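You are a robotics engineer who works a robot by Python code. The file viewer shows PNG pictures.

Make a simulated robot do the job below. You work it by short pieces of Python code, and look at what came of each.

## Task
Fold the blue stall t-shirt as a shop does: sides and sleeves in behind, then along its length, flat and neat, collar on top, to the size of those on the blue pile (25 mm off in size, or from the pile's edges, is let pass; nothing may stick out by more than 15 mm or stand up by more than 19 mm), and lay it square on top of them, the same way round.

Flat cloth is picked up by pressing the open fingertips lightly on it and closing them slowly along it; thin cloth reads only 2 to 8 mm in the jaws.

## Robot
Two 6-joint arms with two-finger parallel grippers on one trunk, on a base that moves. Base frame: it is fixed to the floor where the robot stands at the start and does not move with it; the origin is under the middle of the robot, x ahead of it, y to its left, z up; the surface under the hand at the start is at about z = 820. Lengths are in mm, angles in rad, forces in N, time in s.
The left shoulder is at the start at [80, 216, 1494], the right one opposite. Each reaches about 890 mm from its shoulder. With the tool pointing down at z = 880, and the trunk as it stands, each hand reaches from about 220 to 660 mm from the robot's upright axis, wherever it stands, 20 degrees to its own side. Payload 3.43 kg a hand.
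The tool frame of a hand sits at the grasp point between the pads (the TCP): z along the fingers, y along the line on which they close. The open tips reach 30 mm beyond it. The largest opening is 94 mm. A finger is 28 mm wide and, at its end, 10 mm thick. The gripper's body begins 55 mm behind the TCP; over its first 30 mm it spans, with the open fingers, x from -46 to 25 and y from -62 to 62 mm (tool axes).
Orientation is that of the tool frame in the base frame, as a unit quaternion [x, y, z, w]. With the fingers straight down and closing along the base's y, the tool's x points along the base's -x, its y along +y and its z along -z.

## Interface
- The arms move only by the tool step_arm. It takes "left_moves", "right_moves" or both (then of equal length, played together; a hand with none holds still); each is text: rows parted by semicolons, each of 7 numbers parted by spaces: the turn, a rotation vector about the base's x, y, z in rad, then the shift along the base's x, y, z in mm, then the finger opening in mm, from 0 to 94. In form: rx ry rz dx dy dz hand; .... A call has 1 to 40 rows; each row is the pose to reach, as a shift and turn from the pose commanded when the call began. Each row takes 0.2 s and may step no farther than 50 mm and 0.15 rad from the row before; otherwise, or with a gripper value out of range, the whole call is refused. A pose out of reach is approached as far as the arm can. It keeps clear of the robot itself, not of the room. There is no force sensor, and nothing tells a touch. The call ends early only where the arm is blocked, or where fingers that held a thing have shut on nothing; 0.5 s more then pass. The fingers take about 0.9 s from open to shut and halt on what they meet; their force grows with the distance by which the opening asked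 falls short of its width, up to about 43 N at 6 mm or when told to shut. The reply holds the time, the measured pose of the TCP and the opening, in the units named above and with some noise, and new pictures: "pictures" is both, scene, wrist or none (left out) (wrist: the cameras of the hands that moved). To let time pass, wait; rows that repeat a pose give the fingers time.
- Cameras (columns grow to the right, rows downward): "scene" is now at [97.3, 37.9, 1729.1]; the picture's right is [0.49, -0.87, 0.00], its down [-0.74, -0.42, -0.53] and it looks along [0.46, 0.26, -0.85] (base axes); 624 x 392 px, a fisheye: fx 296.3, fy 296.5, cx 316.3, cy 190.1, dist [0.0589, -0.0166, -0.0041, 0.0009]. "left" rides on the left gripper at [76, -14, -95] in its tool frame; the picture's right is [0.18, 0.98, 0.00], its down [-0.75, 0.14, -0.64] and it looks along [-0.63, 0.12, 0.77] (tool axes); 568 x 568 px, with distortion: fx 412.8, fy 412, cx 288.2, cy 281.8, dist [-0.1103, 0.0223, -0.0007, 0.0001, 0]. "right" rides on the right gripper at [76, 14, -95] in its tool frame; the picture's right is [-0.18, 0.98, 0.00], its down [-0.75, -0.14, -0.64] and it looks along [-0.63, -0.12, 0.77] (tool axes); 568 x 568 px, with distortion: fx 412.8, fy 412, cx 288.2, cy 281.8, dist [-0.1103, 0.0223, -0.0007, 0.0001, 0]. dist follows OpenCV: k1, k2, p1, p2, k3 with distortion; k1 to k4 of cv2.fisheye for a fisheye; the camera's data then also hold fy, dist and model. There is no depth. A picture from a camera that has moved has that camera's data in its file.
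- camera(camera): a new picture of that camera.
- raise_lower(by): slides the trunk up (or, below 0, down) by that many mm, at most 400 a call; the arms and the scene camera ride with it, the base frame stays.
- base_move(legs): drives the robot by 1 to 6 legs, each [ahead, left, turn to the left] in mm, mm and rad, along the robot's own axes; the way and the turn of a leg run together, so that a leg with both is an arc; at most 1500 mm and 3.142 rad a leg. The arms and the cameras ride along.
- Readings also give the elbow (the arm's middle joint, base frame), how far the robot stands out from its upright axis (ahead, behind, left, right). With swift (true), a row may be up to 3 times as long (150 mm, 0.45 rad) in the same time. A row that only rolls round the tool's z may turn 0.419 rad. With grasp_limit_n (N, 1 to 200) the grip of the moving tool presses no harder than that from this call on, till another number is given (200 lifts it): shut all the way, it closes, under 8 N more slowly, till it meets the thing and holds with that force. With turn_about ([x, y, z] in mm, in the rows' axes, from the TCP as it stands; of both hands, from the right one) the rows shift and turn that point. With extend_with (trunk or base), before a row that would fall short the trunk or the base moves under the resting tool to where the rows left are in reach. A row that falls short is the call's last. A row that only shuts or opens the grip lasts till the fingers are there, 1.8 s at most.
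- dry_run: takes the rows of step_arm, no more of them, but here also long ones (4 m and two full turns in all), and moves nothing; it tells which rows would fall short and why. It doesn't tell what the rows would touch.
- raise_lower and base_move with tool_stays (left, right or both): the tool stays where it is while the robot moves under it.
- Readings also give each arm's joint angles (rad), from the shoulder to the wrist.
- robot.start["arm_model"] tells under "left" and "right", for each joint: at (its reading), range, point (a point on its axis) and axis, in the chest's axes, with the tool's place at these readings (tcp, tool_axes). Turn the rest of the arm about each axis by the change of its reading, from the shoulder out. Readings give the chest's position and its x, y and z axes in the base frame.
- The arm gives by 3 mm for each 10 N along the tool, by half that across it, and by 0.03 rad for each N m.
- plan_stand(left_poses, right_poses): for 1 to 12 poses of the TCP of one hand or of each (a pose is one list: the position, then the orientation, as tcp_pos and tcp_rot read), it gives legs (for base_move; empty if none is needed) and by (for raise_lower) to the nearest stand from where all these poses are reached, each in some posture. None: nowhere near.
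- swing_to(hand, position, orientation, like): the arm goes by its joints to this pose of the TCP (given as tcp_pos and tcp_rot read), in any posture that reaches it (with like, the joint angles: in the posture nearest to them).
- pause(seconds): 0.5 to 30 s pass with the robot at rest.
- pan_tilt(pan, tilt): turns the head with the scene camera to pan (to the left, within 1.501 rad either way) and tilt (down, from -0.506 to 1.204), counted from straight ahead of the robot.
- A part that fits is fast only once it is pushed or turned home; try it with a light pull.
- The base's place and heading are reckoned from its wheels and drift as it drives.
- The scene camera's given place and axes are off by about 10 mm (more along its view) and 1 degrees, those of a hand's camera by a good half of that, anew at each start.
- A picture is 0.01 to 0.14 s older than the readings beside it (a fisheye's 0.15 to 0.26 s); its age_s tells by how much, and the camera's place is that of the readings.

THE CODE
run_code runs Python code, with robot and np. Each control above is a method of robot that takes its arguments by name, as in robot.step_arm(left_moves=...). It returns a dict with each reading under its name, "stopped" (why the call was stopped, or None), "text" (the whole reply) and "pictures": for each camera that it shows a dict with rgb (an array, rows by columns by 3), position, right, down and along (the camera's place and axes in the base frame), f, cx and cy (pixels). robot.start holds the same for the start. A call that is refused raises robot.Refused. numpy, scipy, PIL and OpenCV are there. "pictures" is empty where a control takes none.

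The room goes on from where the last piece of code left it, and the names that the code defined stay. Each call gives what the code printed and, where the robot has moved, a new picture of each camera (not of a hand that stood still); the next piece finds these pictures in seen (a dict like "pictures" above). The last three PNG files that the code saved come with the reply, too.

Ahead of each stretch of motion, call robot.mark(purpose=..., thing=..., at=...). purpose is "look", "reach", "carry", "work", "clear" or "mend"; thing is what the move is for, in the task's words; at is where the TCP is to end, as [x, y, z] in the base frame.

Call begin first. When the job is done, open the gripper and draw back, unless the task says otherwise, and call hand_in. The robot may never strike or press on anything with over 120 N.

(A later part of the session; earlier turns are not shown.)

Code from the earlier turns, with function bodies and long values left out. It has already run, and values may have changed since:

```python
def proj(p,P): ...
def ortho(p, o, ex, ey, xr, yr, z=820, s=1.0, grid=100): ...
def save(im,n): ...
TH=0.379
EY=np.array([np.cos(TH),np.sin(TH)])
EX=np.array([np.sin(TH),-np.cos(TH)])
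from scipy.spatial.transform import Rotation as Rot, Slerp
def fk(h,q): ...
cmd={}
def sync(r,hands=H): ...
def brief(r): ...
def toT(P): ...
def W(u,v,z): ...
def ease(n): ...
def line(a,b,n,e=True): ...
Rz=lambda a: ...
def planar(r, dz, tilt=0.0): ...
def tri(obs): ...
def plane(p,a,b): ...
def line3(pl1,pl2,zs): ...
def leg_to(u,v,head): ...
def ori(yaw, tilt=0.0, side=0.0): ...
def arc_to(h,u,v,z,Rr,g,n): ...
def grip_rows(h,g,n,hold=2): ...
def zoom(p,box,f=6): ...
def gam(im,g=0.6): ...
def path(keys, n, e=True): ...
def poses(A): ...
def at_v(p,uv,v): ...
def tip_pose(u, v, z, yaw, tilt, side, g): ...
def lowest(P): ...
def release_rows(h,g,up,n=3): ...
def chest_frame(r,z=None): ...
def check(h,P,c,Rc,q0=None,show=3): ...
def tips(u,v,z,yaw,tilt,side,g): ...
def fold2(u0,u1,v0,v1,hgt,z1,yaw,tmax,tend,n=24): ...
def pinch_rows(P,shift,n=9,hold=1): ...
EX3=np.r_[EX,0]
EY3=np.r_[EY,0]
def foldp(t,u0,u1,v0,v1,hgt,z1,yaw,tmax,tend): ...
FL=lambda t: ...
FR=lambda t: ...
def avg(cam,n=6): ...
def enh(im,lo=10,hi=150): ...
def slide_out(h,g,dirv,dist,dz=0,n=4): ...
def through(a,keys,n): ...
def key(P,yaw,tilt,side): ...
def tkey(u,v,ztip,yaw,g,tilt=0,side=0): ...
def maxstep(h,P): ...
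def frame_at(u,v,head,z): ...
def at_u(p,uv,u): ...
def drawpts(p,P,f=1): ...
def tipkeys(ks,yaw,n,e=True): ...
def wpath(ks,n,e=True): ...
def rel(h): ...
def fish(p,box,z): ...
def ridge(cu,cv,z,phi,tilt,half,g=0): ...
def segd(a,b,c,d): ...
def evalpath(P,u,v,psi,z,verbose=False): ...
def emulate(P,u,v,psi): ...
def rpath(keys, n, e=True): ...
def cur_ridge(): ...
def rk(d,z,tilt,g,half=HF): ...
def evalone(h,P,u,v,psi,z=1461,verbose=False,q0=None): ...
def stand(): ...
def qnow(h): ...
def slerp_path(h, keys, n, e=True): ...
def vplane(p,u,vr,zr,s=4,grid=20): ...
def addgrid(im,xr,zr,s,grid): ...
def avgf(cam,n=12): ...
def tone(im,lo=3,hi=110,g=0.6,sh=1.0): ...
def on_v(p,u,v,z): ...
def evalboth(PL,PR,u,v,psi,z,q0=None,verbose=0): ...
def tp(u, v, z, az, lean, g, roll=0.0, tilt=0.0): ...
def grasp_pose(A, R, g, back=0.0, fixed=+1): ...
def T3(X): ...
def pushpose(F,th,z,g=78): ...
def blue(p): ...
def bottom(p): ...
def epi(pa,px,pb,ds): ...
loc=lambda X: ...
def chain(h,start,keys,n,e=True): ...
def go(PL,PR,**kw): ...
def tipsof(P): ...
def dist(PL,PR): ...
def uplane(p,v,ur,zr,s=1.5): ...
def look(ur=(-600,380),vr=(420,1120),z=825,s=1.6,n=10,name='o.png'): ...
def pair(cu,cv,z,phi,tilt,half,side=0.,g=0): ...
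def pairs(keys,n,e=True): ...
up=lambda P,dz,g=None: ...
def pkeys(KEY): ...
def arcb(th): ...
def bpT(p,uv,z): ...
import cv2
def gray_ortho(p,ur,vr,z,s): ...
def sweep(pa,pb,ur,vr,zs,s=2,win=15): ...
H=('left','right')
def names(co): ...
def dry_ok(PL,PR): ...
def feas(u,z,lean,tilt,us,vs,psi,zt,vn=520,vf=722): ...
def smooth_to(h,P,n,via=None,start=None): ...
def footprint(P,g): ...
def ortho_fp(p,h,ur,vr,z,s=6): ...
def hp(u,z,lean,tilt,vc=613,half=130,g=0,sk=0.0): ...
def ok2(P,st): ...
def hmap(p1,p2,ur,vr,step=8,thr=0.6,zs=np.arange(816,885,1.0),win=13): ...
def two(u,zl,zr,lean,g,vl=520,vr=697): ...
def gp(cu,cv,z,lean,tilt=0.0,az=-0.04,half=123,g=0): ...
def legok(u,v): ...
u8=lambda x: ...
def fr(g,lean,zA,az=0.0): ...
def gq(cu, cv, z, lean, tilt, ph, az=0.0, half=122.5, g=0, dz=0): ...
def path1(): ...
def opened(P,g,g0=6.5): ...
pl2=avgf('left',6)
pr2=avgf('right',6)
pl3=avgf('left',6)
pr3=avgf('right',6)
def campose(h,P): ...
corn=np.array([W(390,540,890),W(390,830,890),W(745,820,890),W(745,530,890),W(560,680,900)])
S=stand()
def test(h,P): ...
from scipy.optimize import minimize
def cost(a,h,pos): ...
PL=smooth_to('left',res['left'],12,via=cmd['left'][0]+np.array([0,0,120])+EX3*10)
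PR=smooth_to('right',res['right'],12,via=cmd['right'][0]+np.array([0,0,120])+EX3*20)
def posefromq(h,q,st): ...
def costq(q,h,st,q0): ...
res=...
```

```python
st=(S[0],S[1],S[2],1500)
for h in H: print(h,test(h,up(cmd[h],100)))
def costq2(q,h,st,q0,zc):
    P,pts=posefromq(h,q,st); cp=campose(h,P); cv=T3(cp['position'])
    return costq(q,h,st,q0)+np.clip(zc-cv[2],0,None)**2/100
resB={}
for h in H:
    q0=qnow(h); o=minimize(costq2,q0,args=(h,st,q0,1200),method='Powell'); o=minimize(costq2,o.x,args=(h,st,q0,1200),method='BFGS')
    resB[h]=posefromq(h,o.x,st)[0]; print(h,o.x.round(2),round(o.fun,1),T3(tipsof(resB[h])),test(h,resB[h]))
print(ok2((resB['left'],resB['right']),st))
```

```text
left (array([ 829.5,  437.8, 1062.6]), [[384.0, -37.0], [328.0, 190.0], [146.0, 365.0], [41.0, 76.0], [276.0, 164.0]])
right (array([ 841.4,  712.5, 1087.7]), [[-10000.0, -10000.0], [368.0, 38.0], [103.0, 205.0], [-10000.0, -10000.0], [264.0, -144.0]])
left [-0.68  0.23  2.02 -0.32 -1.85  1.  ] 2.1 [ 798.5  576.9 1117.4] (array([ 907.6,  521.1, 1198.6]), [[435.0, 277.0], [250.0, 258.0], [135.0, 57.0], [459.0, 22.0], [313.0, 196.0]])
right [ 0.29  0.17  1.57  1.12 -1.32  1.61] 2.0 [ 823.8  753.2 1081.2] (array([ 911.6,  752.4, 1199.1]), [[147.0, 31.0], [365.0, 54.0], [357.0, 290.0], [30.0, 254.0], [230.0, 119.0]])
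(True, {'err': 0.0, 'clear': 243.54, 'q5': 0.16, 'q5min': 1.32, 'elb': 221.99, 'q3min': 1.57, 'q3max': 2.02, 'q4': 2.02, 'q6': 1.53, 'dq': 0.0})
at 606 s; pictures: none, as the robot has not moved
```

```python
pl3=avgf('left',12); pr3=avgf('right',12); ps3=avgf('scene',12)
robot.mark(purpose='clear',thing='folded blue t-shirt',at=[float(a) for a in up(cmd['right'],100)[0]])
r=robot.raise_lower(by=100); last=r; sync(r); brief(r)
plA=avgf('left',14); prA=avgf('right',14); psA=avgf('scene',14)
save(tone(zoom(plA,(0,0,500,400),2.4),lo=3,hi=150,g=0.65,sh=0.5),'l.png')
save(tone(zoom(prA,(0,0,500,330),2.4),lo=3,hi=120,g=0.6,sh=0.5),'r.png')
ur=(330,800); vr=(480,900)
save(addgrid(tone(ortho(psA,(0,0),EX,EY,ur,vr,z=900,s=2.5,grid=0),lo=10,hi=190,g=0.7,sh=0.8),ur,vr,2.5,50),'o.png')
hmap(pl3,plA,(380,740),(520,840),step=10,thr=0.5,zs=np.arange(866,945,1.0))
```

```text
t 607.7 stopped None chest z 1500.8 base [575.2, -948.9, 1.08]
  left uvz [ 762.1  535.4 1030.3] grip 24.5 err [0. 0. 0.] rot err 0.000 q [-0.84  0.08  1.59 -1.01 -1.5  -0.07] elb z 1143.0
  right uvz [ 772.   796.7 1030.2] grip 24.3 err [0. 0. 0.] rot err 0.000 q [ 0.12  0.35  1.23  0.88 -1.03  0.32] elb z 1173.0
     385  395  405  415  425  435  445  455  465  475  485  495  505  515  525  535  545  555  565  575  585  595  605  615  625  635  645  655  665  675  685  695  705  715  725  735
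835  889  913  890  877  877  878  873  899  936  886  885  941  870  878  893  866  907  931  928  884    .  866    .  879  880  939  922    .  933  887  933  901  889    .    .    .
825  870  879  924  878  897  878  876  919  882  937  885  867  920  889  869  921  880  902  897  884  882  885  906  879  918  888  883  888  934  866    .  868  896    .    .    .
815  870  878  883  880  880  900  903  878  912  874  908  890  891  905  910  872  906  935  904  891  887    .  897  902  916  924    .  937  935    .  902    .  900  926    .    .
805  894  866  879  880  882  869  881  882  887  915  937  893  878  881  907  918    .  935  937  910  934  937  927  937    .  916  933  902  942  905  902  941  910    .  907  898
795  881  891  870  906  881  909  885  900  884  890  919  905  909  893  914  909  927  904  898  891  866  936  912  915  939    .    .  939  873  897  873  904  869  904    .  934
785  873  899  893  877  877  883  910  887  873  931  893  903  909  875  887  902  910  902  905  913  897  915  902  933  921  938  891  870  868  907  905    .  880    .    .  919
775  905  875  897  895  903  882  916  900  890  904  904  896  874  866  923  892  917  898  886  886  931  916  920  897  936  927    .  939  868    .  881  882  891  878    .  924
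765  883  903  879  879  897  868  886  901  918  888  927  924  925  905  890  880  895  874  884  887  888  919    .  940  904  910  935  944  944  896  877  942  879  933    .  933
755  891  885  907  919  893  895  913  923  904  924  907  916  910  915  907  885  896  935  913  920  869    .  926  878  934  904  909  908  886  877  879  915    .    .    .  943
745  879  900  887  898  902  895  897  915  926  906  908  909  912  912  912  887  888  888  924  867  906  934  921  879  893  893  868  873  924  876  872  872  881  879  913    .
735  891  897  893  916  936  913  897  906  899  926  909  917  914  913  912  885  918  872  913    .  911  916  936  905  907    .  934  882    .  875  872  882  882    .  897  896
725  901  866  900  924  910  910  877  925  920  917  915  911  915  909  905  917  889  922  879  917  867  923  930  938  916  922  903  908    .  869  871    .  903  899  930    .
715  886  868  907  889  879  887  900  922  920  912  912  909  916  917  919  906  930  903  894    .  922  876  879  914  878  878    .  871  942  870  870  897  882  895  891  912
705  878  875  873  900  918  890  919  919  913  915  910  908  907  891  886  933  892  931  895    .  942  925  927  875  923  879  903    .  918  869  895  896  881  913  877  927
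695  880  876  906  918  913  909  914  914  914  910  925    .  918  868  896  903  925  938  890  886  917  876  916  924  875  912  898  874  889  869  870  936  881    .  877  931
685    .  917  901  918  867  897  897  915  916  915  897  867  892  875  901  903  920  906  939  885  913  916  882  920  866  885    .  891  891  890  870  905  881  911  877    .
675    .    .  904  875  867    .  918  899  900  889  905  925  897  925  888  906  887  936  936  925  889  916  918  879  867  886  891  891  892  876  872  881  881  908  877  882
665  888  897  907  900  877  897  898  904  902  899  908  906  929  911  910  867  908  937  889  910  916  920  916  869  916  870  880  892  887  893  873  895  908  908  877  896
655  889  892  894  895  870  900  897  909  909  892  914  917  915  911  910  918  936  905  875  923  926  911  912  915    .  887    .  891  891  899  883  895  908  908  913    .
645  922  924  895  908  907  873  874  878  910  910  870  920  918  912  912  891  909  873  909  902  928  909  943  943  886  937    .    .  892    .    .  895  909  905  913  922
635  892  915  896  899  896  915  910  893  886  885  906  922  911  910  889  890  910  909  909  903  931  926  873  875    .    .  930  890  894  904    .  898  893  903  914  930
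625  899  897  890  873  901  879  892  912  901  889  926  924  921  866  868  931  887  930  910  918  940  940  941    .  888  943  933    .  895  903    .  898  892  925  922    .
615  891  874  877  887  919  882  924  944  884  884  928  901  922  890  892  893  871  908  902  909  906  936  941  941  877  893  932  871  944  899  899  929  889    .  915    .
605  884  912  895  872    .  889  896  922  876  920  923  918  916    .  891  919  895  914  910  908  907  905  906  905  940  876  878  878    .  900  902  900  884    .    .  903
595  925  896  898    .  907  923  896    .  902  919  885  894  929  926  922  920  918  915  912  909  906  922  904  904  905  905  887  892  888  888  901    .    .    .    .  904
585  869  872  931  934  880  906  868  866  922  907  925  929  928  887  888  920  918  914  912  909  925  904  903  904  929  898  924  940  907  914  883    .  914  907    .    .
575  927  928  926  878  919  917  943  897  906  910  926  926  927  926  925  923  930  902  936  934  906  929  925  941  941  906  893    .  907  893  907  908  936  906    .  926
565  927  929  931  932  928  929    .    .  881  882  866  867  869  924  912  883  869  921  919  921  914    .  906  867  941  906  898    .  941  906  906  907  903    .  868    .
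555    .    .  932  933  939  940  943  944  937  938  867  867  869  870  927  921  896  896  885  886  924  913  910  908    .  922    .    .  911  881    .  932  876  874  870    .
545    .    .    .    .    .    .    .    .  937  938  941  932  919  920  913  874  876  930    .  921  897  914  912  941  908  895  878  907  909  936  910  941  877  874    .    .
535    .    .    .    .    .    .    .    .    .    .  941    .    .    .    .  921    .    .    .  907  885  887  894  867  932  907  906  936  893  932  920  877  875  888    .  905
525    .    .    .    .    .    .    .    .    .    .    .    .    .    .    .    .    .    .    .    .  931  924  926  896  898  900  936  905  903    .  886  886  877  869  870  869
at 608 s; pictures: scene, right, left, l.png, r.png, o.png
```

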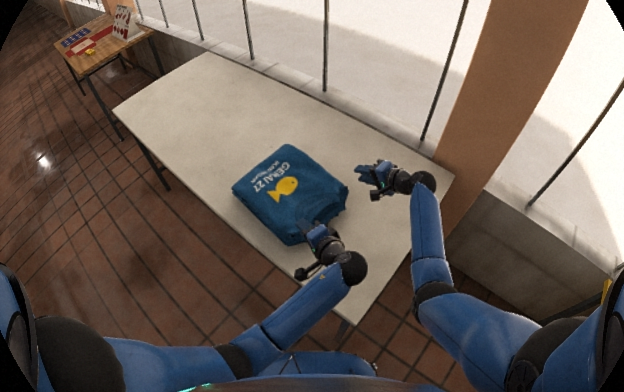

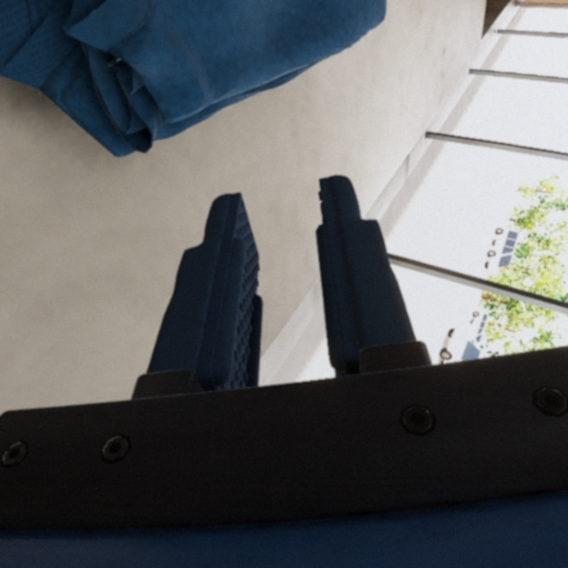

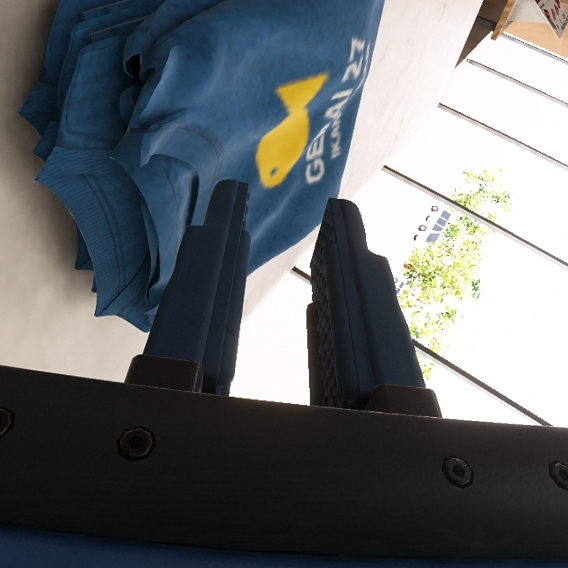

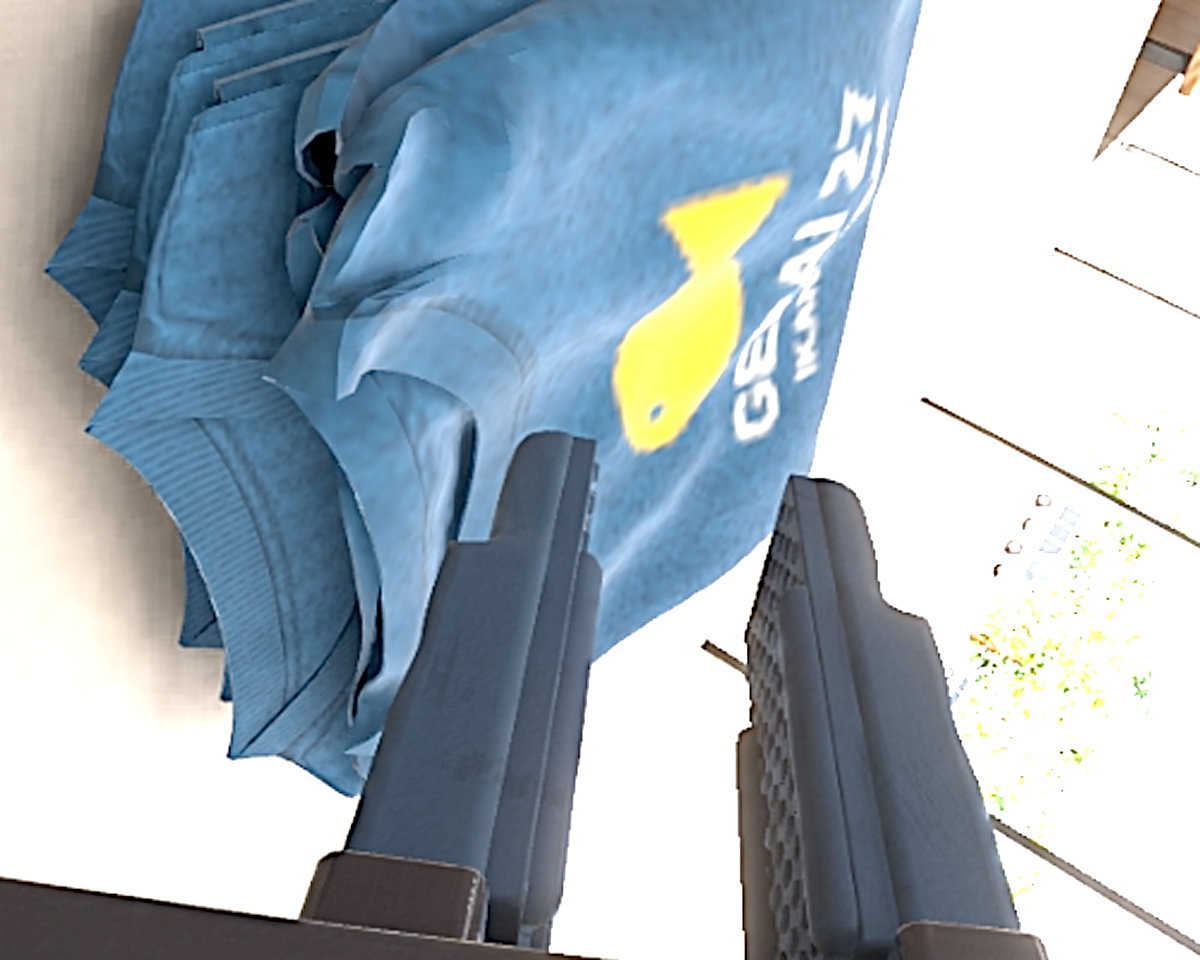

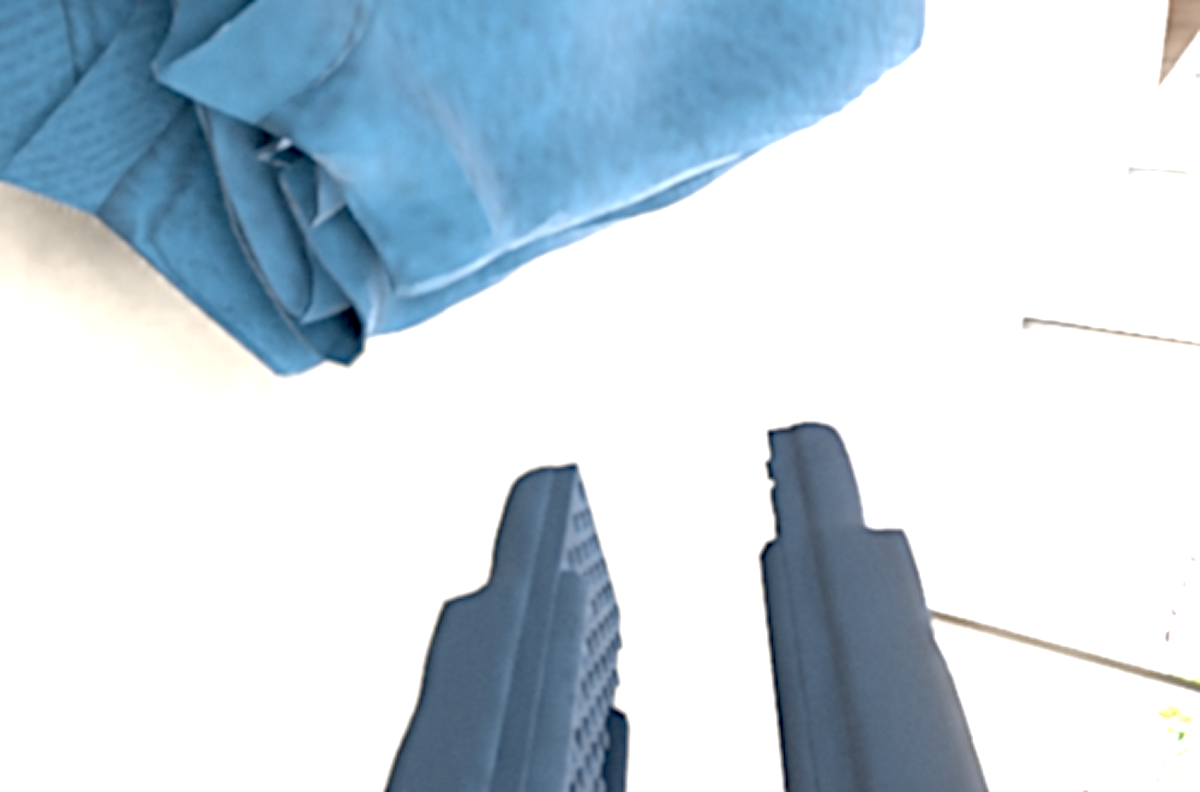

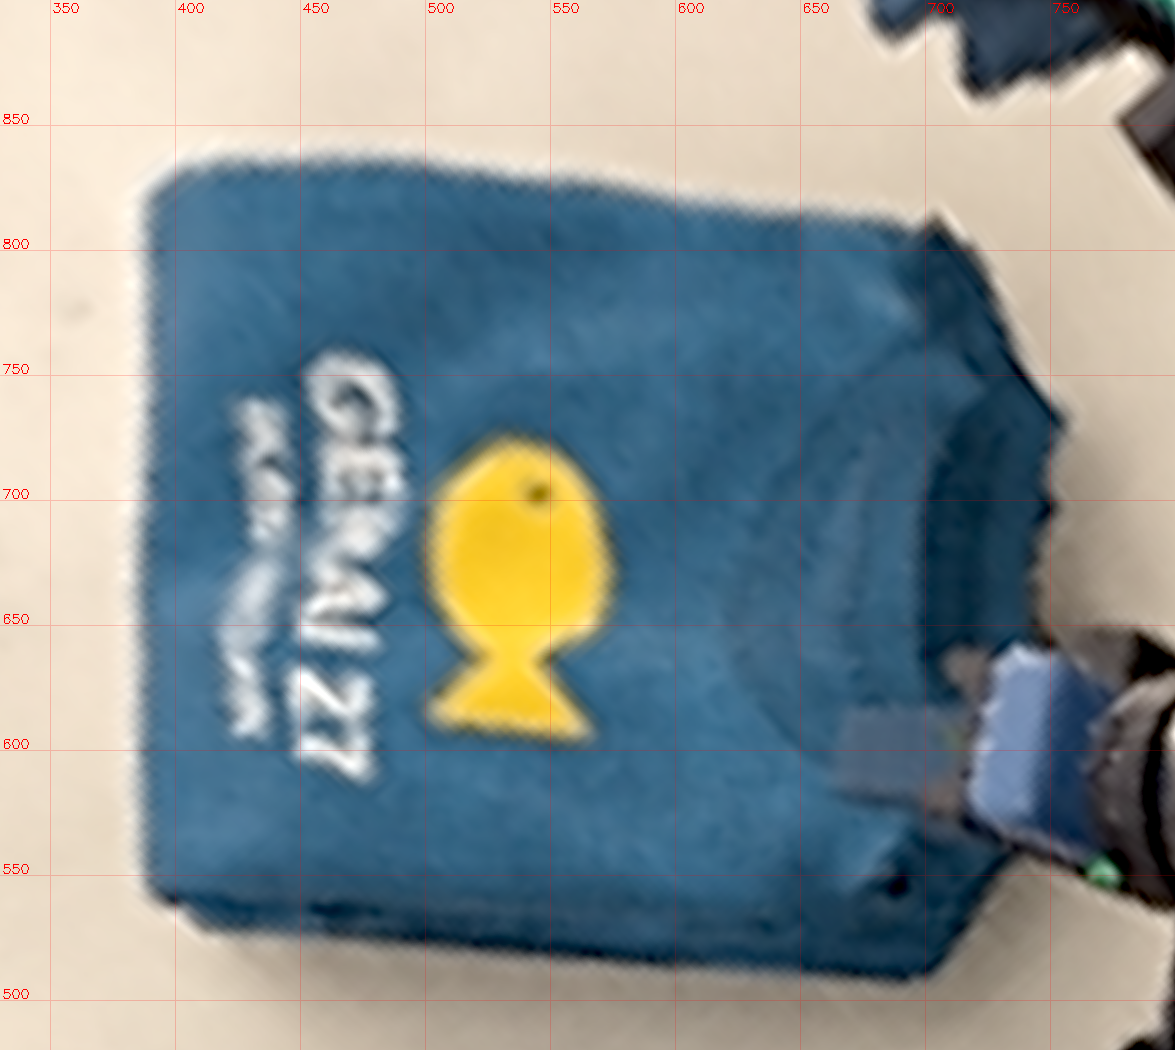

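```python
def bluemask(q):
    a=cv2.GaussianBlur(q['rgb'].astype(np.float32),(0,0),0.6); R_,G_,B_=a[...,0],a[...,1],a[...,2]
    m=((B_>R_*1.15+2)&(R_<140))|((R_+G_+B_)<150)|((R_>B_*1.8)&(G_>B_*1.6)&(R_>120))
    m=cv2.morphologyEx(m.astype(np.uint8),cv2.MORPH_CLOSE,np.ones((7,7),np.uint8)); return m
views=[pl2,pr2,pl3,pr3,plA,prA]
save(np.vstack([np.hstack([u8(q['rgb']*1.5)*(0.5+0.5*bluemask(q)[...,None]) for q in views[i:i+3]]) for i in (0,3)]).astype(np.uint8),'m.png')
us=np.arange(390,730,15); vs=np.arange(830,520,-15); zs=np.arange(880,960,1.0)
U,V,Z=np.meshgrid(us,vs,zs); Pw=U[...,None]*EX3+V[...,None]*EY3+Z[...,None]*np.array([0,0,1.])
ok=np.ones(U.shape,bool)
for q in views:
    m=bluemask(q); uv=proj(q,Pw); x_=np.round(uv[...,0]).astype(int); y_=np.round(uv[...,1]).astype(int); ins=(x_>=0)&(x_<568)&(y_>=0)&(y_<568)
    ok&=~ins|(m[np.clip(y_,0,567),np.clip(x_,0,567)]>0)
top=np.where(ok.all(-1),999,zs[np.argmin(ok,-1)]-1)
print('    '+' '.join('%4d'%a for a in us))
for i,v in enumerate(vs): print('%3d '%v+' '.join('%4d'%a for a in top[i]))
```

```text
390  405  420  435  450  465  480  495  510  525  540  555  570  585  600  615  630  645  660  675  690  705  720
830  886  886  889  890  888  886  882  881  881  881  879  879  879  879  879  879  879  879  879  879  879  879  879
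815  899  909  912  911  911  913  915  913  912  910  908  904  901  899  897  894  887  888  885  883  879  879  879
800  894  900  920  925  929  929  929  929  929  926  923  920  915  913  911  912  909  905  903  905  901  894  879
785  884  879  901  925  927  930  930  928  931  934  931  928  925  922  918  916  923  920  910  910  907  895  881
770  891  889  879  902  927  928  930  930  929  933  936  937  934  929  927  923  924  933  912  910  912  905  900
755  907  911  879  879  903  928  929  929  929  930  935  938  939  939  934  932  929  934  943  914  915  911  902
740  907  913  915  879  879  897  930  929  930  929  931  937  949  947  943  940  937  935  945  917  916  915  905
725  906  912  918  923  892  885  904  930  929  930  930  932  939  952  952  949  945  942  945  954  919  919  914
710  879  879  917  920  924  915  893  901  932  929  930  930  933  942  954  957  953  950  948  955  922  920  919
695  905  879  879  919  922  925  915  904  907  933  929  929  929  935  945  955  999  958  956  955  999  924  923
680  905  909  912  890  893  922  925  915  910  908  934  929  929  930  938  947  956  999  999  999  999  927  925
665  903  910  914  913  904  900  923  926  920  928  909  920  929  930  931  940  950  957  999  999  999  999  927
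650  881  908  914  920  916  918  911  913  926  927  928  912  922  930  930  932  942  951  999  999  999  999  932
635  905  910  893  919  923  922  918  920  920  925  927  920  919  921  930  929  933  943  952  999  999  999  999
620  883  885  915  919  905  922  925  924  920  921  924  927  920  928  922  930  929  935  945  954  999  999  999
605  903  909  914  896  920  923  918  925  926  923  922  924  926  920  928  926  930  929  938  947  955  999  999
590  903  908  914  919  922  910  916  926  926  925  925  922  923  926  928  928  928  930  930  940  948  958  999
575  902  907  913  918  919  922  924  925  925  926  926  926  925  923  925  928  928  932  930  931  942  949  999
560  910  913  915  917  919  920  921  922  923  925  925  927  927  927  924  925  928  929  931  930  933  943  952
545  907  911  913  915  916  918  919  921  922  922  924  925  926  927  927  926  925  927  924  931  930  935  944
530  933  921  912  909  913  916  918  918  920  921  922  923  924  926  926  928  927  926  927  925  931  930  937
at 608 s; pictures: m.png
```

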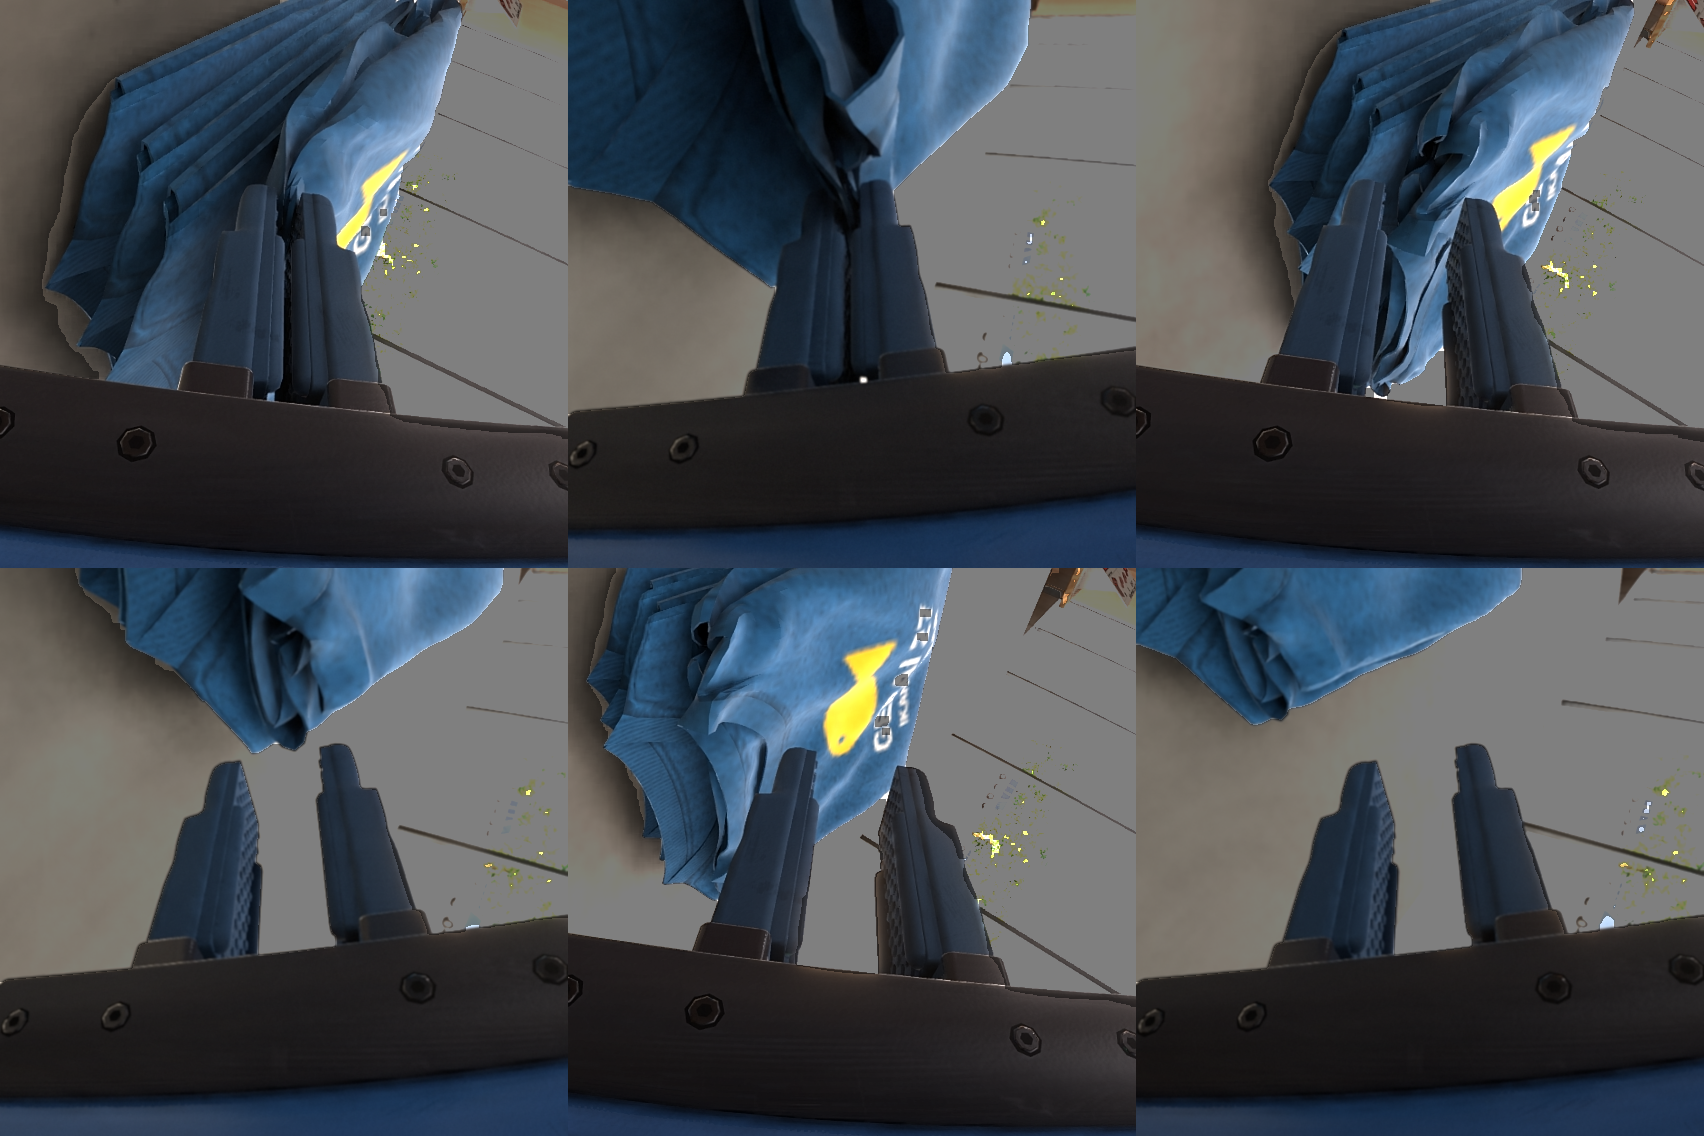

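```python
for st in [(760,200,0.45,1450),(700,220,0.45,1450),(650,220,0.4,1450),(650,220,0.4,1500),(600,220,0.3,1450),(700,220,0.6,1450),(700,220,0.45,1400)]:
    print(st)
    for nm,(a,b) in dict(press=((455,582,897),(450,785,897)),above=((470,590,1030),(470,790,1030)),sh=((660,560,900),(660,790,900))).items():
        o=ok2((tp(*a,0,0,45),tp(*b,0,0,45)),st); print('   ',nm,o[0],{k:o[1][k] for k in ('err','clear','q5','elb','q3min','q6')})
```

```text
(760, 200, 0.45, 1450)
    press False {'err': 18.35, 'clear': 160.19, 'q5': 0.21, 'elb': 255.75, 'q3min': 0.23, 'q6': 0.84}
    above False {'err': 43.07, 'clear': 152.95, 'q5': -0.0, 'elb': 262.01, 'q3min': 0.89, 'q6': 0.81}
    sh True {'err': 0.0, 'clear': 120.27, 'q5': 0.2, 'elb': 210.0, 'q3min': 1.29, 'q6': 0.55}
(700, 220, 0.45, 1450)
    press True {'err': 0.0, 'clear': 144.61, 'q5': 0.2, 'elb': 236.0, 'q3min': 0.81, 'q6': 0.8}
    above False {'err': 48.03, 'clear': 148.64, 'q5': -0.0, 'elb': 238.19, 'q3min': 1.27, 'q6': 0.77}
    sh False {'err': 0.0, 'clear': 101.9, 'q5': 0.2, 'elb': 195.83, 'q3min': 1.49, 'q6': 0.48}
(650, 220, 0.4, 1450)
    press True {'err': 0.0, 'clear': 133.69, 'q5': 0.19, 'elb': 229.1, 'q3min': 0.99, 'q6': 0.73}
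    above False {'err': 49.38, 'clear': 138.92, 'q5': -0.0, 'elb': 229.5, 'q3min': 1.39, 'q6': 0.7}
    sh False {'err': 0.0, 'clear': 83.15, 'q5': 0.22, 'elb': 186.4, 'q3min': 1.53, 'q6': 0.6}
(650, 220, 0.4, 1500)
    press True {'err': 0.0, 'clear': 140.51, 'q5': 0.35, 'elb': 228.82, 'q3min': 0.74, 'q6': 0.73}
    above False {'err': 13.99, 'clear': 132.31, 'q5': -0.0, 'elb': 229.74, 'q3min': 1.29, 'q6': 0.7}
    sh False {'err': 0.0, 'clear': 84.17, 'q5': 0.37, 'elb': 186.62, 'q3min': 1.38, 'q6': 0.6}
(600, 220, 0.3, 1450)
    press True {'err': 0.0, 'clear': 122.66, 'q5': 0.18, 'elb': 226.05, 'q3min': 1.05, 'q6': 0.66}
    above False {'err': 51.13, 'clear': 129.82, 'q5': -0.0, 'elb': 224.94, 'q3min': 1.43, 'q6': 0.63}
    sh False {'err': 0.0, 'clear': 64.18, 'q5': 0.23, 'elb': 181.86, 'q3min': 1.51, 'q6': 0.72}
(700, 220, 0.6, 1450)
    press True {'err': 0.0, 'clear': 141.67, 'q5': 0.22, 'elb': 232.54, 'q3min': 1.06, 'q6': 0.79}
    above False {'err': 40.76, 'clear': 142.31, 'q5': -0.0, 'elb': 235.35, 'q3min': 1.45, 'q6': 0.76}
    sh False {'err': 0.0, 'clear': 95.21, 'q5': 0.21, 'elb': 180.94, 'q3min': 1.55, 'q6': 0.43}
(700, 220, 0.45, 1400)
    press False {'err': 0.0, 'clear': 141.9, 'q5': 0.04, 'elb': 238.47, 'q3min': 1.01, 'q6': 0.8}
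    above False {'err': 82.77, 'clear': 154.14, 'q5': -0.0, 'elb': 238.52, 'q3min': 1.31, 'q6': 0.77}
    sh False {'err': 0.0, 'clear': 102.32, 'q5': 0.05, 'elb': 194.41, 'q3min': 1.62, 'q6': 0.48}
at 608 s; pictures: none, as the robot has not moved
```

```python
print(ok2((tp(455,582,897,0,0,45,0,0.3),tp(450,785,897,0,0,45,0,0.3)),(720,210,0.5,1500)))
print(ok2((tp(470,580,1040,0,-0.15,45,0,0.3),tp(470,770,1040,0,-0.15,45,0,0.3)),(720,210,0.5,1500)))
l1=leg_to(900,166,TH+0.62)
sv=dict(last); x_,y_=W(900,166,0)[:2]; last=dict(last); last['robot x, y, heading']=[x_,y_,TH+0.62]; l2=leg_to(720,208,TH+0.5); last=sv
print(l1,l2)
robot.mark(purpose='reach',thing='domed fold of the blue t-shirt',at=[float(a) for a in W(503,884,1030)])
r=robot.base_move(legs=[l1,l2]); last=r; sync(r); brief(r); print(r['stopped'],stand())
p=avgf('scene',12)
ur=(330,800); vr=(480,900)
save(addgrid(tone(ortho(p,(0,0),EX,EY,ur,vr,z=900,s=2.5,grid=0),lo=10,hi=190,g=0.7,sh=0.8),ur,vr,2.5,50),'o.png')
```

```text
(True, {'err': 0.0, 'clear': 161.41, 'q5': 0.66, 'q5min': 1.2, 'elb': 229.99, 'q3min': 0.79, 'q3max': 1.69, 'q4': 0.25, 'q6': 0.97, 'dq': 0.0})
(True, {'err': 0.0, 'clear': 138.55, 'q5': 0.22, 'q5min': 1.63, 'elb': 226.05, 'q3min': 1.54, 'q3max': 2.08, 'q4': 0.16, 'q6': 0.81, 'dq': 0.0})
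[105.6, 164.2, -0.081] [131.3, 130.3, -0.12]
t 611.3 stopped None chest z 1500.8 base [460.2, -594.2, 0.871]
  left uvz [ 466.3  624.4 1030.8] grip 24.5 err [0. 0. 0.] rot err 0.000 q [-0.84  0.08  1.6  -1.   -1.5  -0.08] elb z 1143.0
  right uvz [ 530.1  877.6 1030.5] grip 24.3 err [0. 0. 0.] rot err 0.000 q [ 0.12  0.35  1.24  0.88 -1.03  0.33] elb z 1173.0
None (np.float64(722.3027947405119), np.float64(207.6929288879282), 0.492, 1500.8)
at 611 s; pictures: scene, right, left, o.png
```

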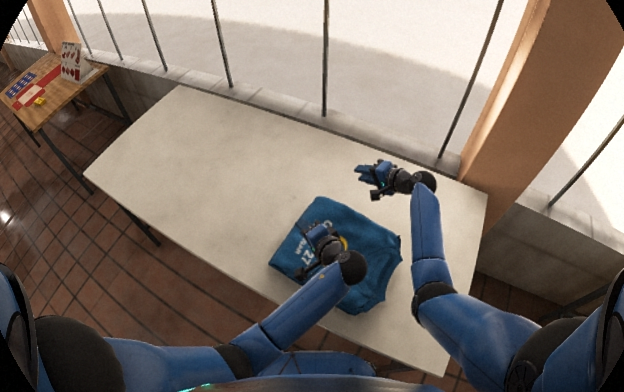

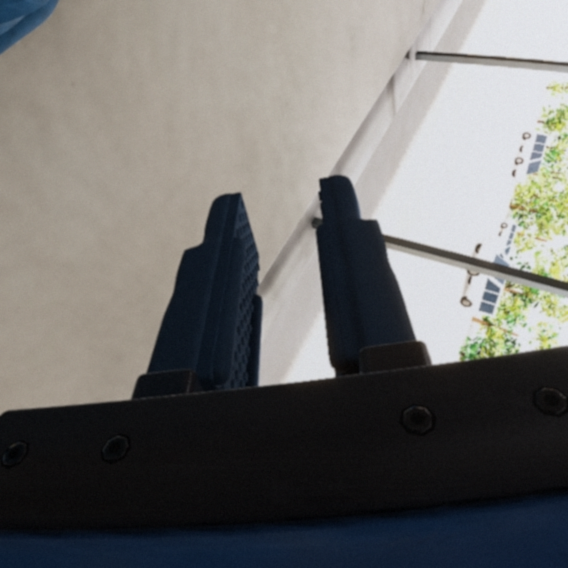

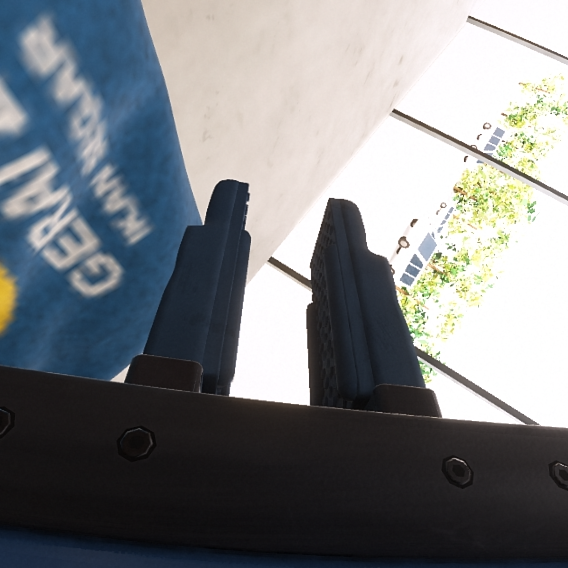

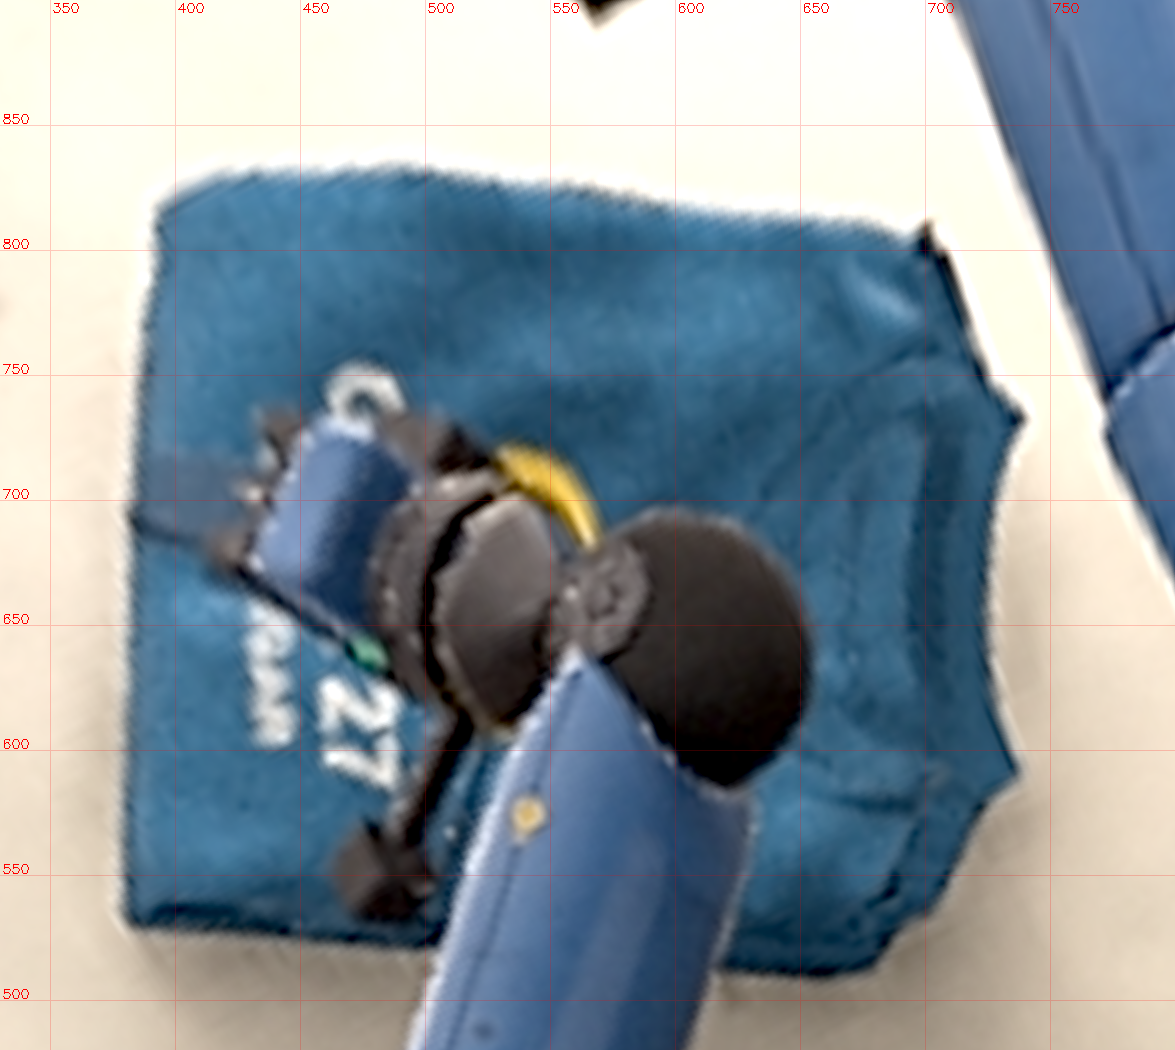

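```python
S=stand()
A1=(tp(520,545,1045,0,-0.15,80,0,0.2),tp(530,760,1045,0,-0.15,80,0,0.15))
A2=(tp(462,572,985,0,-0.05,80,0,0.22),tp(460,775,985,0,-0.05,80,0,0.2))
PL=smooth_to('left',A1[0],10); PR=smooth_to('right',A1[1],10)
PL2=smooth_to('left',A2[0],5,start=A1[0]); PR2=smooth_to('right',A2[1],5,start=A1[1])
print(evalboth(PL+PL2,PR+PR2,*S)[0],dry_ok(PL+PL2,PR+PR2))
```

```text
{'err': 0.0, 'clear': 154.42, 'q5': 0.06, 'q5min': 1.06, 'elb': 208.77, 'q3min': 1.19, 'q3max': 2.12, 'q4': 0.95, 'q6': 0.85, 'dq': 0.12} (True, 'every row is in reach\nevery row is in reach')
at 611 s; pictures: scene
```

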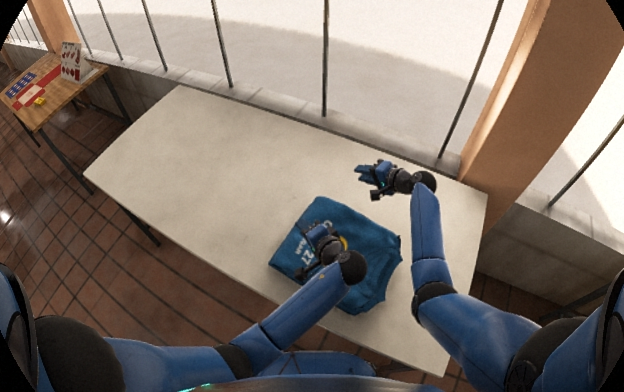

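```python
robot.mark(purpose='reach',thing='domed fold of the blue t-shirt',at=[float(a) for a in A2[1][0]])
r=go(PL,PR); l1_=avgf('left',16); r1_=avgf('right',16)
r=go(PL2,PR2); l2_=avgf('left',16); r2_=avgf('right',16)
save(np.vstack([np.hstack([tone(q['rgb'],lo=3,hi=170,g=0.7,sh=0.5)[:400] for q in qq]) for qq in ((l1_,r1_),(l2_,r2_))]),'b.png')
hmap(l1_,l2_,(375,645),(520,840),step=10,thr=0.55,zs=np.arange(866,945,1.0))
hmap(r1_,r2_,(375,645),(720,840),step=10,thr=0.55,zs=np.arange(866,945,1.0))
```

```text
every row is in reach
t 614.5 stopped None chest z 1500.8 base [460.3, -594.6, 0.871]
  left uvz [ 526.5  539.2 1075.1] grip 79.9 err [ 0.8 -1.8  1. ] rot err 0.003 q [-0.7   0.    2.12 -0.2  -1.95  0.13] elb z 1139.0
  right uvz [ 535.5  754.9 1073.6] grip 80.3 err [-0.2 -1.2 -0.7] rot err 0.006 q [-0.24  0.34  1.68  0.02 -1.8   0.72] elb z 1172.0
every row is in reach
t 616.1 stopped None chest z 1500.8 base [460.3, -594.6, 0.871]
  left uvz [ 465.3  565.  1015.2] grip 79.9 err [ 0.3 -1.8  1. ] rot err 0.002 q [-0.44 -0.02  1.95 -0.04 -1.7  -0.06] elb z 1138.0
  right uvz [ 462.3  768.5 1014.3] grip 80.3 err [-0.2 -1.  -0.1] rot err 0.004 q [-0.37  0.51  1.22 -0.12 -1.56  0.85] elb z 1202.0
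     380  390  400  410  420  430  440  450  460  470  480  490  500  510  520  530  540  550  560  570  580  590  600  610  620  630  640
835    .  900  901  901  890    .  904  883  893  872  914    .    .  904  904  905  886  893    .  927    .  906    .  882  883  938  890
825    .  903  906  905  910  886  881  886  878    .  912    .  875    .    .  870  928  881    .    .  881    .    .  943  942  940  892
815    .  905  911  910  926  938  884  887  883  934  933  933  932  932  930  927  925  923    .    .    .    .    .  944    .  869  874
805    .  905  910  913  930  933  937  938  938  938  937  936  933  934  931  930  926  924    .    .    .    .    .    .  877  930  898
795  902  906  911  929  932  934  940  937  936  937  936  934  933  932  930  929  926  924  897    .    .    .    .    .  906  877  915
785    .  906  909  910  937  933  936  940  937  938  934  934  930  930  928  926  922    .    .  916    .    .    .  886  931    .    .
775    .  907  909  912  942  938  933  935  936  936  935  932  931  927  926  919  915    .  914    .    .    .    .    .    .    .  866
765    .  906  909  910  928  943  934  933  931  934  932  928  928  926  920  916  913  886    .  916    .    .  873    .    .    .  876
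755    .  905  907  912  922  866  933  935  933  933  933  929  923  918  919  914    .  886    .    .    .  924  917  938    .    .    .
745    .  905  907  912  912  929  931  931  930  933  932  921  915  916  914  912    .    .    .  894    .  926  935    .    .    .    .
735    .  905  906  911  918  927  931  932  931  921  922  921  916  913  912  911    .    .    .  902    .    .    .    .    .    .    .
725  866  904  904  911  890  927  926  925  924  920  919  916  913  912  911  888    .    .    .    .    .    .    .    .    .    .    .
715  866  905  905  879  921  926  922  925  924  918  916  913  911  911  913  903    .    .    .    .    .    .    .  895  944    .  929
705  871  906  905  889  921  925  923  922  919  914  914  913  908  907  908  906    .    .    .    .    .    .    .    .    .    .    .
695  869  906  905  913  922  922  919  918  918  912  910  909  908  909  909  942    .    .    .    .    .    .  887    .  913  934    .
685  871  905  905  914  922  919  916  915  915  911  911  911  911  911  912    .    .    .    .    .    .    .    .    .    .  929    .
675  867  906  906  914  918  919  915  915  914  913  915  915  914  914  913    .    .    .    .    .    .    .    .    .    .    .    .
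665    .  906  906  915  917  916  914  915  917  918  920  919  917  915  912    .    .    .  884    .    .  935    .    .  895    .    .
655    .  906  906  913  917  918  916  918  921  922  923  922  920  914  912    .  924    .    .  886    .  901    .    .  893  866    .
645  867  905  906  915  920  920  921  922  924  925  925  923  919  915  913    .  938    .    .  900    .  868    .    .    .    .    .
635    .  905  905  914  920  925  924  926  928  928  928  925  922  917    .    .    .    .  910  904    .  899  885    .    .    .    .
625    .  905  905  914  920  921  927  929  929  930  930  926  923  921  885    .    .    .  913  910  909  906  906    .    .    .    .
615    .  905  906  914  919  922  926  928  930  931  931  929  927  924    .    .    .    .  914  913  910  909    .    .    .    .    .
605    .  905  906  914  918  920  924  926  930  931  932  931  929  928    .  917  915  913  913  911  909  908    .    .    .    .    .
595    .  905  905  913  916  920  923  924  927  930  931  933  931  928  925  923  920  917  913  910  909  907    .    .    .    .    .
585    .  905  905  913  916  918  920  924  927  929  930  931  931  931  927  924  921  921  914  911  909  907    .    .    .    .    .
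575    .  904  904  912  914  916  920  922  925  928  930  930  929  929  928  926  921  918  915  912  911    .    .    .    .    .    .
565    .  903  904  913  914  916  919  920  923  925  926  928  928  927  925  928  925  922  918  915  912    .    .    .    .    .    .
555    .  902  902  912  913  916  918  920  923  925  926  926  925  925  925  926  924  924  923  920    .    .    .    .    .    .    .
545  891  899  901  912  893  872  880  920  923  923  924  922  923  923  922  921  924  921  921  920    .    .    .    .    .    .    .
535  889  866  898  908  912  906  902  914  919  908  920  920    .    .    .    .    .    .    .    .    .    .    .    .    .    .    .
525  866  873  882    .    .  928  923  932  937  927  932  929    .    .    .    .    .    .    .    .    .    .    .    .    .    .    .
     380  390  400  410  420  430  440  450  460  470  480  490  500  510  520  530  540  550  560  570  580  590  600  610  620  630  640
835    .  880  886  873    .    .    .    .    .    .  882    .  870    .    .    .    .    .    .    .    .    .    .    .    .    .    .
825    .    .  895  906  912  915  918    .  866  918  919  919  919    .  917    .    .    .    .  901  901  899  897  868    .  892  890
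815    .  898  903  916  923  926  929  930  930  929  930  930  928  928  923    .    .    .  908  905  902  901  905  906  904  901  894
805    .  905  905  908  935  929  934  934  932  933  932  931  929  928  925    .  868  887    .    .  885    .  906  907  905    .    .
795    .  906  907  866  923  933  934  935  933  934  932  930  930  928  926  923  922  921  890    .  914  913  912  912  882    .  868
785    .  905  907  867  922  927  929  931  932  931  931  930  928  927  921  920  919  916  915  912  911  909  909    .    .    .    .
775  885  889  894  914  923  926  930  931  932  929  929  927    .  923  918  915  912  910  906  907  905  909  893  870    .    .    .
765  883  883    .    .  921  926  927  932  930  931  928  925  925  920  916  911  909  907  906  907  906    .    .  880    .    .    .
755    .  866  866  866  921  925  930  932  929  928  875  923  921  915  911  909  908  907  907  907  907    .    .    .    .    .    .
745  866  866    .    .  921  925  926  927  926  924  922  917  913  912  909  909  909  911  908  908    .    .    .    .    .    .    .
735  882  877  871  866  866  866    .    .    .  920  917  915  912  910  908  909  909  910  908  927    .    .    .    .    .    .    .
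725  920  914  909  903  897  890  883  876  866  866    .    .    .    .  909  908  906  906  904    .    .    .    .    .    .    .    .
at 616 s; pictures: scene, right, left, b.png
```

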